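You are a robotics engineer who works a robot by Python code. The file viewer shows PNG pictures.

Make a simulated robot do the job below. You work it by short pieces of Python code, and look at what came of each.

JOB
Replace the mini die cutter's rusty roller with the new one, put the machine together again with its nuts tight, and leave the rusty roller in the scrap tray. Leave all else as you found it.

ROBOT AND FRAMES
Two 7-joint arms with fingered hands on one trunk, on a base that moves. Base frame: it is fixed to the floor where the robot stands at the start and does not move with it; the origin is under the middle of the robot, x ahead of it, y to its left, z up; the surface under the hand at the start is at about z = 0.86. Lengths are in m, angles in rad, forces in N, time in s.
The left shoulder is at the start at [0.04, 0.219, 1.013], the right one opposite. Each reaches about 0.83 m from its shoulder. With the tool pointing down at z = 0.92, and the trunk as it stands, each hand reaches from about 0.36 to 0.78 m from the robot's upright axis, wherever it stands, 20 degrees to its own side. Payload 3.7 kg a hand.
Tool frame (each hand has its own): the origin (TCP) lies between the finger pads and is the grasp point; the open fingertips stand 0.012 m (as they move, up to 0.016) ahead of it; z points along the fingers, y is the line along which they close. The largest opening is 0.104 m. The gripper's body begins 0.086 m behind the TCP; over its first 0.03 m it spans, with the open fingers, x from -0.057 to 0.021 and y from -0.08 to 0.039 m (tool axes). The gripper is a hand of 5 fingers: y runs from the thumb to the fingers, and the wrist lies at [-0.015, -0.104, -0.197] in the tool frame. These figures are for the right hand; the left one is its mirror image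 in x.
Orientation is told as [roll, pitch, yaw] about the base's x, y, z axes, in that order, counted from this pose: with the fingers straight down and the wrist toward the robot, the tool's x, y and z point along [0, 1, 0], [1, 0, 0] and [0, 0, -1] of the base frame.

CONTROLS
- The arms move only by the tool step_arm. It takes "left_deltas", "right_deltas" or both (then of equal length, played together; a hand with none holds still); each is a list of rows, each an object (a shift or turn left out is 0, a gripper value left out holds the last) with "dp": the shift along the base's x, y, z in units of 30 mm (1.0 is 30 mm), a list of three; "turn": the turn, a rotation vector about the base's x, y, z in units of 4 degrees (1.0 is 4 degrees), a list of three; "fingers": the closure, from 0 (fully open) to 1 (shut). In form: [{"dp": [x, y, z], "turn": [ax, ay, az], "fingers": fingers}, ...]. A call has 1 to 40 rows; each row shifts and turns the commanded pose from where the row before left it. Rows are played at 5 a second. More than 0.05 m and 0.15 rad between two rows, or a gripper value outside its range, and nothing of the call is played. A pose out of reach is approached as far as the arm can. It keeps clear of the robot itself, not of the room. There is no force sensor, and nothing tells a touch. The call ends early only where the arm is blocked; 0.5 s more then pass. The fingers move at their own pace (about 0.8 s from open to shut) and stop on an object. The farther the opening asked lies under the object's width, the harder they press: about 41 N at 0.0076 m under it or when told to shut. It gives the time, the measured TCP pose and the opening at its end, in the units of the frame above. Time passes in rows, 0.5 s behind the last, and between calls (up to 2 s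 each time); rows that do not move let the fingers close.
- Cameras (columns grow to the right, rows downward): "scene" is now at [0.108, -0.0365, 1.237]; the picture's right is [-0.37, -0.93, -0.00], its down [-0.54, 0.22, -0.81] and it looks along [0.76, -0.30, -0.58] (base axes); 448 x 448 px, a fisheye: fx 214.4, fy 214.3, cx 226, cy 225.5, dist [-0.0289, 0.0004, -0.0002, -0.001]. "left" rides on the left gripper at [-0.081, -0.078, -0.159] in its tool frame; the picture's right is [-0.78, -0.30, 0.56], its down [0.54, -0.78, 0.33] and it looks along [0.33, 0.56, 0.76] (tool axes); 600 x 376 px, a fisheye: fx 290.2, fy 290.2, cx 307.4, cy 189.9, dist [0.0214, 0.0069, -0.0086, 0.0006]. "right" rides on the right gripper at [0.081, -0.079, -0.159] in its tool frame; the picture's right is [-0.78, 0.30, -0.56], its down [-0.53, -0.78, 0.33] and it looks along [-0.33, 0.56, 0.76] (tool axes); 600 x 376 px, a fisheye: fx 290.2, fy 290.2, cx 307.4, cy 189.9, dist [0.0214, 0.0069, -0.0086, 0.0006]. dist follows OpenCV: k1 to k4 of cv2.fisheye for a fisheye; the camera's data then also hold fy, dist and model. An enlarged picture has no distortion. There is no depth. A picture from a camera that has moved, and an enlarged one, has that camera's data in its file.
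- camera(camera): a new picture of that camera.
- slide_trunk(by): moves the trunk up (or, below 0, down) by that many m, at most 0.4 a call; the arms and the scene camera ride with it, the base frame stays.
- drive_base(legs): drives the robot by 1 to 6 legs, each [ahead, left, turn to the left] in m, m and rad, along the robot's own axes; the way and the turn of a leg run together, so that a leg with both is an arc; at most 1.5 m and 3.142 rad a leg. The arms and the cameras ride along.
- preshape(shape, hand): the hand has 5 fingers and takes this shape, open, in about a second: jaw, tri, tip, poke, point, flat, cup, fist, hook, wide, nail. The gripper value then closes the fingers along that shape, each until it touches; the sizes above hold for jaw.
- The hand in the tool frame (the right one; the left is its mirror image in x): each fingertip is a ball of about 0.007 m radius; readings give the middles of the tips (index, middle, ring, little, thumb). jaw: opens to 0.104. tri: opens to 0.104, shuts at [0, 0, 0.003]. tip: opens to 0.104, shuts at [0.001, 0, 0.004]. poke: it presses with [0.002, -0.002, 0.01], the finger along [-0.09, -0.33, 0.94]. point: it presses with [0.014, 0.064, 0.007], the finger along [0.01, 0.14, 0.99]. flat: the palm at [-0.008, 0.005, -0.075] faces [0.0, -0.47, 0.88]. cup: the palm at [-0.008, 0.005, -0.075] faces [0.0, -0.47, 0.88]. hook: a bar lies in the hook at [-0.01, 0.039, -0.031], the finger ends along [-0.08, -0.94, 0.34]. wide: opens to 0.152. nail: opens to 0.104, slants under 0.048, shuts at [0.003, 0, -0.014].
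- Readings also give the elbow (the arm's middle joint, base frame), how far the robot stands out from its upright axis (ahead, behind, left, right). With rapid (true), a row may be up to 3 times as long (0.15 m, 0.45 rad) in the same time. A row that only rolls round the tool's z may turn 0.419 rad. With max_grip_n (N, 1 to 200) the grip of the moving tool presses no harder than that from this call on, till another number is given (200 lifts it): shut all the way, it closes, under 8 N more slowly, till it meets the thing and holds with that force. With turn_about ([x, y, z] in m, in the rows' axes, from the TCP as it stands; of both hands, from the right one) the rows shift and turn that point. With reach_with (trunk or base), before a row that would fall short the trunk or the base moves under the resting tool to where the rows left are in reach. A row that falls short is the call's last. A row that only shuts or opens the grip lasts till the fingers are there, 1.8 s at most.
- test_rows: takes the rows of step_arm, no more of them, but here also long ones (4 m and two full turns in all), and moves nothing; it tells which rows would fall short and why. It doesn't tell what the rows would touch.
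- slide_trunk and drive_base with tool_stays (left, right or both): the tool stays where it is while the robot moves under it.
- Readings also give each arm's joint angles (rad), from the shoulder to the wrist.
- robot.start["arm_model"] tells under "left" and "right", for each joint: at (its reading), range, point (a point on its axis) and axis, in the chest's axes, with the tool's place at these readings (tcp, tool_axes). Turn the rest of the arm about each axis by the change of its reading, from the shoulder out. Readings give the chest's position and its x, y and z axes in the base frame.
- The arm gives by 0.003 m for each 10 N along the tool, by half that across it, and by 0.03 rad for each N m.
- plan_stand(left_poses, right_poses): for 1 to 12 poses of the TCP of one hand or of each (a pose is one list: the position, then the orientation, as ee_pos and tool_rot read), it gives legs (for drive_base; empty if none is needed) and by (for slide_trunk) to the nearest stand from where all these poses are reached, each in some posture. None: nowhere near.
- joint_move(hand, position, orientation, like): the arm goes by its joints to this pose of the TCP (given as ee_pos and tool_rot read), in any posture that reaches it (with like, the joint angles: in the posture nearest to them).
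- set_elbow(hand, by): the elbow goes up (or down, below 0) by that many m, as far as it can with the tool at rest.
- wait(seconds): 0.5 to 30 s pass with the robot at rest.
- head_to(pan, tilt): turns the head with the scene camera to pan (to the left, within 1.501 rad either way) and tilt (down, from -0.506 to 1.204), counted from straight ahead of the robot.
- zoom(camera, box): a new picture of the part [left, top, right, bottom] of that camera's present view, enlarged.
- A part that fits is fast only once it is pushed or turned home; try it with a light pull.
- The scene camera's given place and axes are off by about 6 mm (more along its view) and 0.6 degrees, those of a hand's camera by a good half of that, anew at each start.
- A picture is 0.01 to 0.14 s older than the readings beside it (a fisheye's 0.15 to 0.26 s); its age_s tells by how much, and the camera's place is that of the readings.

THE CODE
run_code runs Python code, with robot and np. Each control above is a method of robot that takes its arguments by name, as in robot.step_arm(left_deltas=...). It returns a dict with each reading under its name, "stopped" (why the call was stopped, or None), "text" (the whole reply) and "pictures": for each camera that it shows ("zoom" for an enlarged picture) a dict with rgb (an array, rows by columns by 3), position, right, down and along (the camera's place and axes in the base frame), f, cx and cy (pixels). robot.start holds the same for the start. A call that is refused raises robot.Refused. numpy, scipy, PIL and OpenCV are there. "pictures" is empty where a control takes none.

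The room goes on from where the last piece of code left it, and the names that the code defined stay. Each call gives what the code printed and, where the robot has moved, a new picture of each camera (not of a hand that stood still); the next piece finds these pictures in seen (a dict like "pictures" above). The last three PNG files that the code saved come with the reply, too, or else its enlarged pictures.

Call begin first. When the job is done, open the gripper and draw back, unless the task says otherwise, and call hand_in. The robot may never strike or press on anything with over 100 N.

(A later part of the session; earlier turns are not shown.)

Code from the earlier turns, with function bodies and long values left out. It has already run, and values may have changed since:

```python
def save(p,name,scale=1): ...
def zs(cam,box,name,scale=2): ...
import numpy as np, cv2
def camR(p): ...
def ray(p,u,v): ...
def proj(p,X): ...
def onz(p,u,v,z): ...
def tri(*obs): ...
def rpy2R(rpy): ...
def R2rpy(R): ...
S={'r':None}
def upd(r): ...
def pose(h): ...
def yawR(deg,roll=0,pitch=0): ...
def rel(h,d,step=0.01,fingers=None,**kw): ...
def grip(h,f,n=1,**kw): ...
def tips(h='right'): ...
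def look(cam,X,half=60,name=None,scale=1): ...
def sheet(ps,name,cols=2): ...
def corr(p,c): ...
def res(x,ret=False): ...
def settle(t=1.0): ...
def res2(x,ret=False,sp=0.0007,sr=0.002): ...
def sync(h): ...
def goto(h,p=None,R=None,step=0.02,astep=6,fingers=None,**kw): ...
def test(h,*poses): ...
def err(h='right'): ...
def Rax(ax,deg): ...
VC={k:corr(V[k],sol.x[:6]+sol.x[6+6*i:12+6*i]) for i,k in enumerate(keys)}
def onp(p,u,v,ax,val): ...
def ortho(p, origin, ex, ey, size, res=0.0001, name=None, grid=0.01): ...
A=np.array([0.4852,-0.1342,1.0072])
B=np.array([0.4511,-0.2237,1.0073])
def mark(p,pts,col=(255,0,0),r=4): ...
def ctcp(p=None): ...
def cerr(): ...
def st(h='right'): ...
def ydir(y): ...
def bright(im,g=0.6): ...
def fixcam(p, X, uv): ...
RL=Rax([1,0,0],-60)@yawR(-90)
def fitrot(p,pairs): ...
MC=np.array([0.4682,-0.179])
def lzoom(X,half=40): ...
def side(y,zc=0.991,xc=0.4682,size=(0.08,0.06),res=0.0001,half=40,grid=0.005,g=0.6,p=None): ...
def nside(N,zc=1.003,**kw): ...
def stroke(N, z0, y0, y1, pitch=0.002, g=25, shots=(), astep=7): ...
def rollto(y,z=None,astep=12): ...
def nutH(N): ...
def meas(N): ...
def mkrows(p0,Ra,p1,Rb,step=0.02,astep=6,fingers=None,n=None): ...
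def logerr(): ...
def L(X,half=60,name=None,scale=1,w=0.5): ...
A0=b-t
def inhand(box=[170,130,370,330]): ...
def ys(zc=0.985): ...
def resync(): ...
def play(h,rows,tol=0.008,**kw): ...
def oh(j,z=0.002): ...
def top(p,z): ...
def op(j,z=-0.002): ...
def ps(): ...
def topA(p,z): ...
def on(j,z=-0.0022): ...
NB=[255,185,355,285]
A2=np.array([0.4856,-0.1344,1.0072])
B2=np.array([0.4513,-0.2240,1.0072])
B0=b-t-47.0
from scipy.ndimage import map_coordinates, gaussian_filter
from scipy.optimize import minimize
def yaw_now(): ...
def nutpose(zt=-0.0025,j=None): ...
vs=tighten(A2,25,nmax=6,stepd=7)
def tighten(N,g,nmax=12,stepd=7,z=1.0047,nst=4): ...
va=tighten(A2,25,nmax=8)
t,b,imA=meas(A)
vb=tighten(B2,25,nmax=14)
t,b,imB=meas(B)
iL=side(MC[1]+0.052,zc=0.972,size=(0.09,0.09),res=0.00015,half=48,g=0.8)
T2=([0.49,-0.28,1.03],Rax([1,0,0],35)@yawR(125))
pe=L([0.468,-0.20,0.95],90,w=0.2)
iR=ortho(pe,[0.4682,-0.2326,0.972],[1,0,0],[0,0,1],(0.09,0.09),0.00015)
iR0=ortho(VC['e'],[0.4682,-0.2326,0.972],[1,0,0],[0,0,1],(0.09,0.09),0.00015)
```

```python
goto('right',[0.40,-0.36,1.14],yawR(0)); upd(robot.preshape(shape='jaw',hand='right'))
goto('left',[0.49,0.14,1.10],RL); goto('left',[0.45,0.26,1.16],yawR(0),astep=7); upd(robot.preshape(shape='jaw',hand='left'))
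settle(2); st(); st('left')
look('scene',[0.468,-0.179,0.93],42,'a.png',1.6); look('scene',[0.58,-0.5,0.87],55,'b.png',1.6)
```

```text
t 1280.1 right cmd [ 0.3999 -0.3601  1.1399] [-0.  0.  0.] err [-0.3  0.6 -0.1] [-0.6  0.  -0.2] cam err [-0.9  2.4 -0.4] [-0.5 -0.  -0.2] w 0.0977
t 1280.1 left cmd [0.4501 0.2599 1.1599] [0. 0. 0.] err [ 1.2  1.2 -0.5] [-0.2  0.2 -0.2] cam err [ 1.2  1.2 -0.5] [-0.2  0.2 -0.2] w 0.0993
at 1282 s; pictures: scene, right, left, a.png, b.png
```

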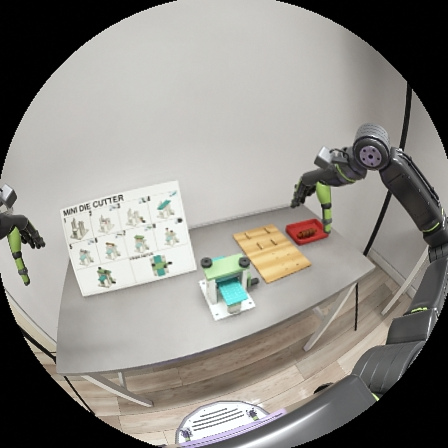

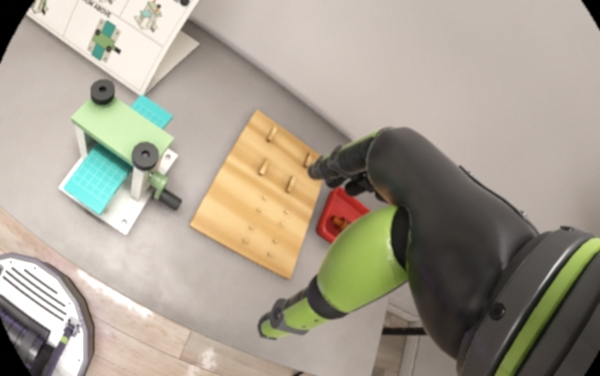

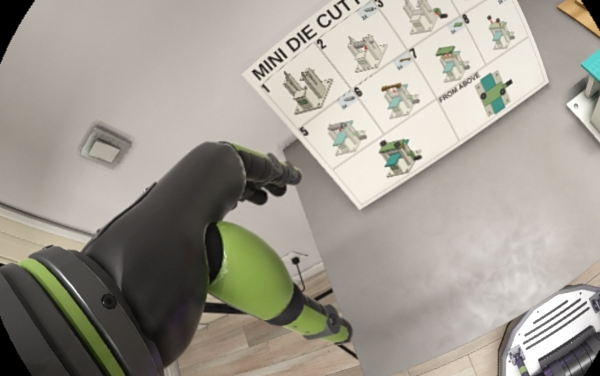

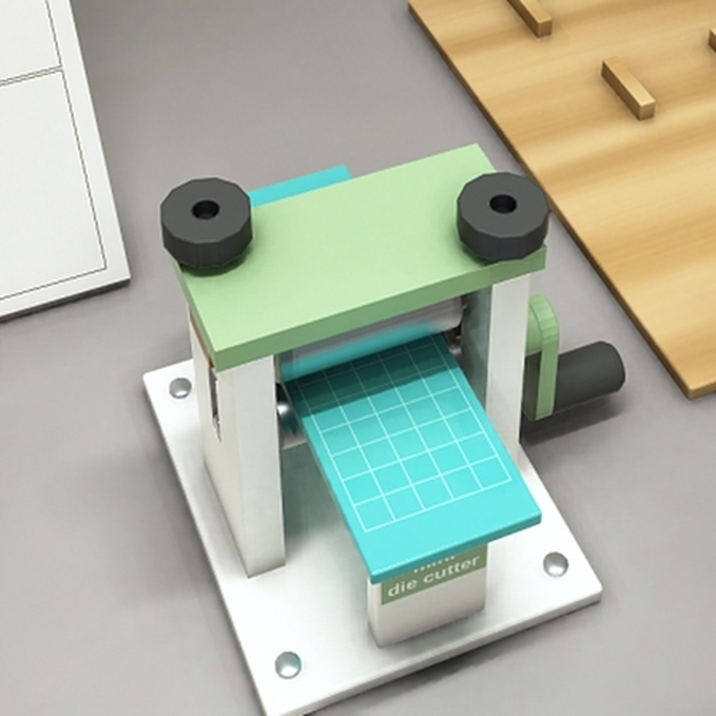

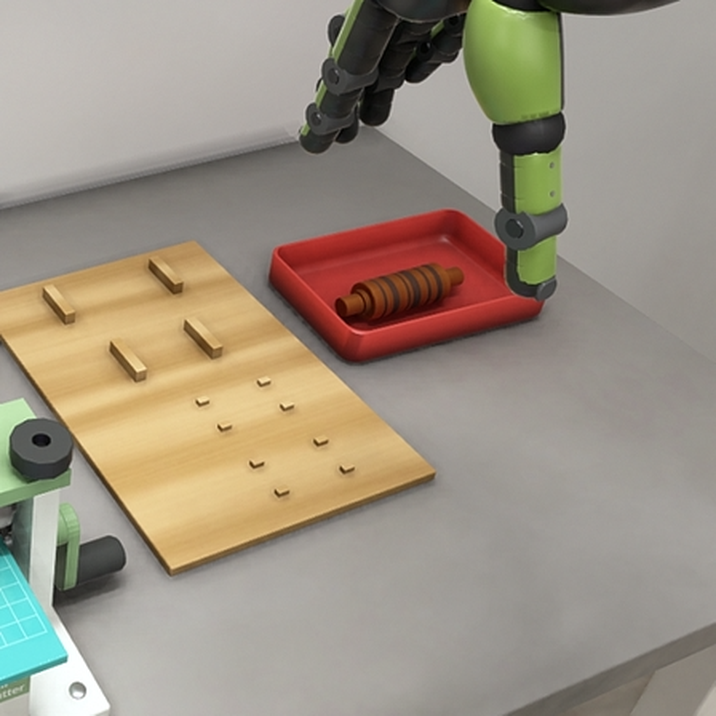

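Request:
hand_in()

```text
Handed in.
```

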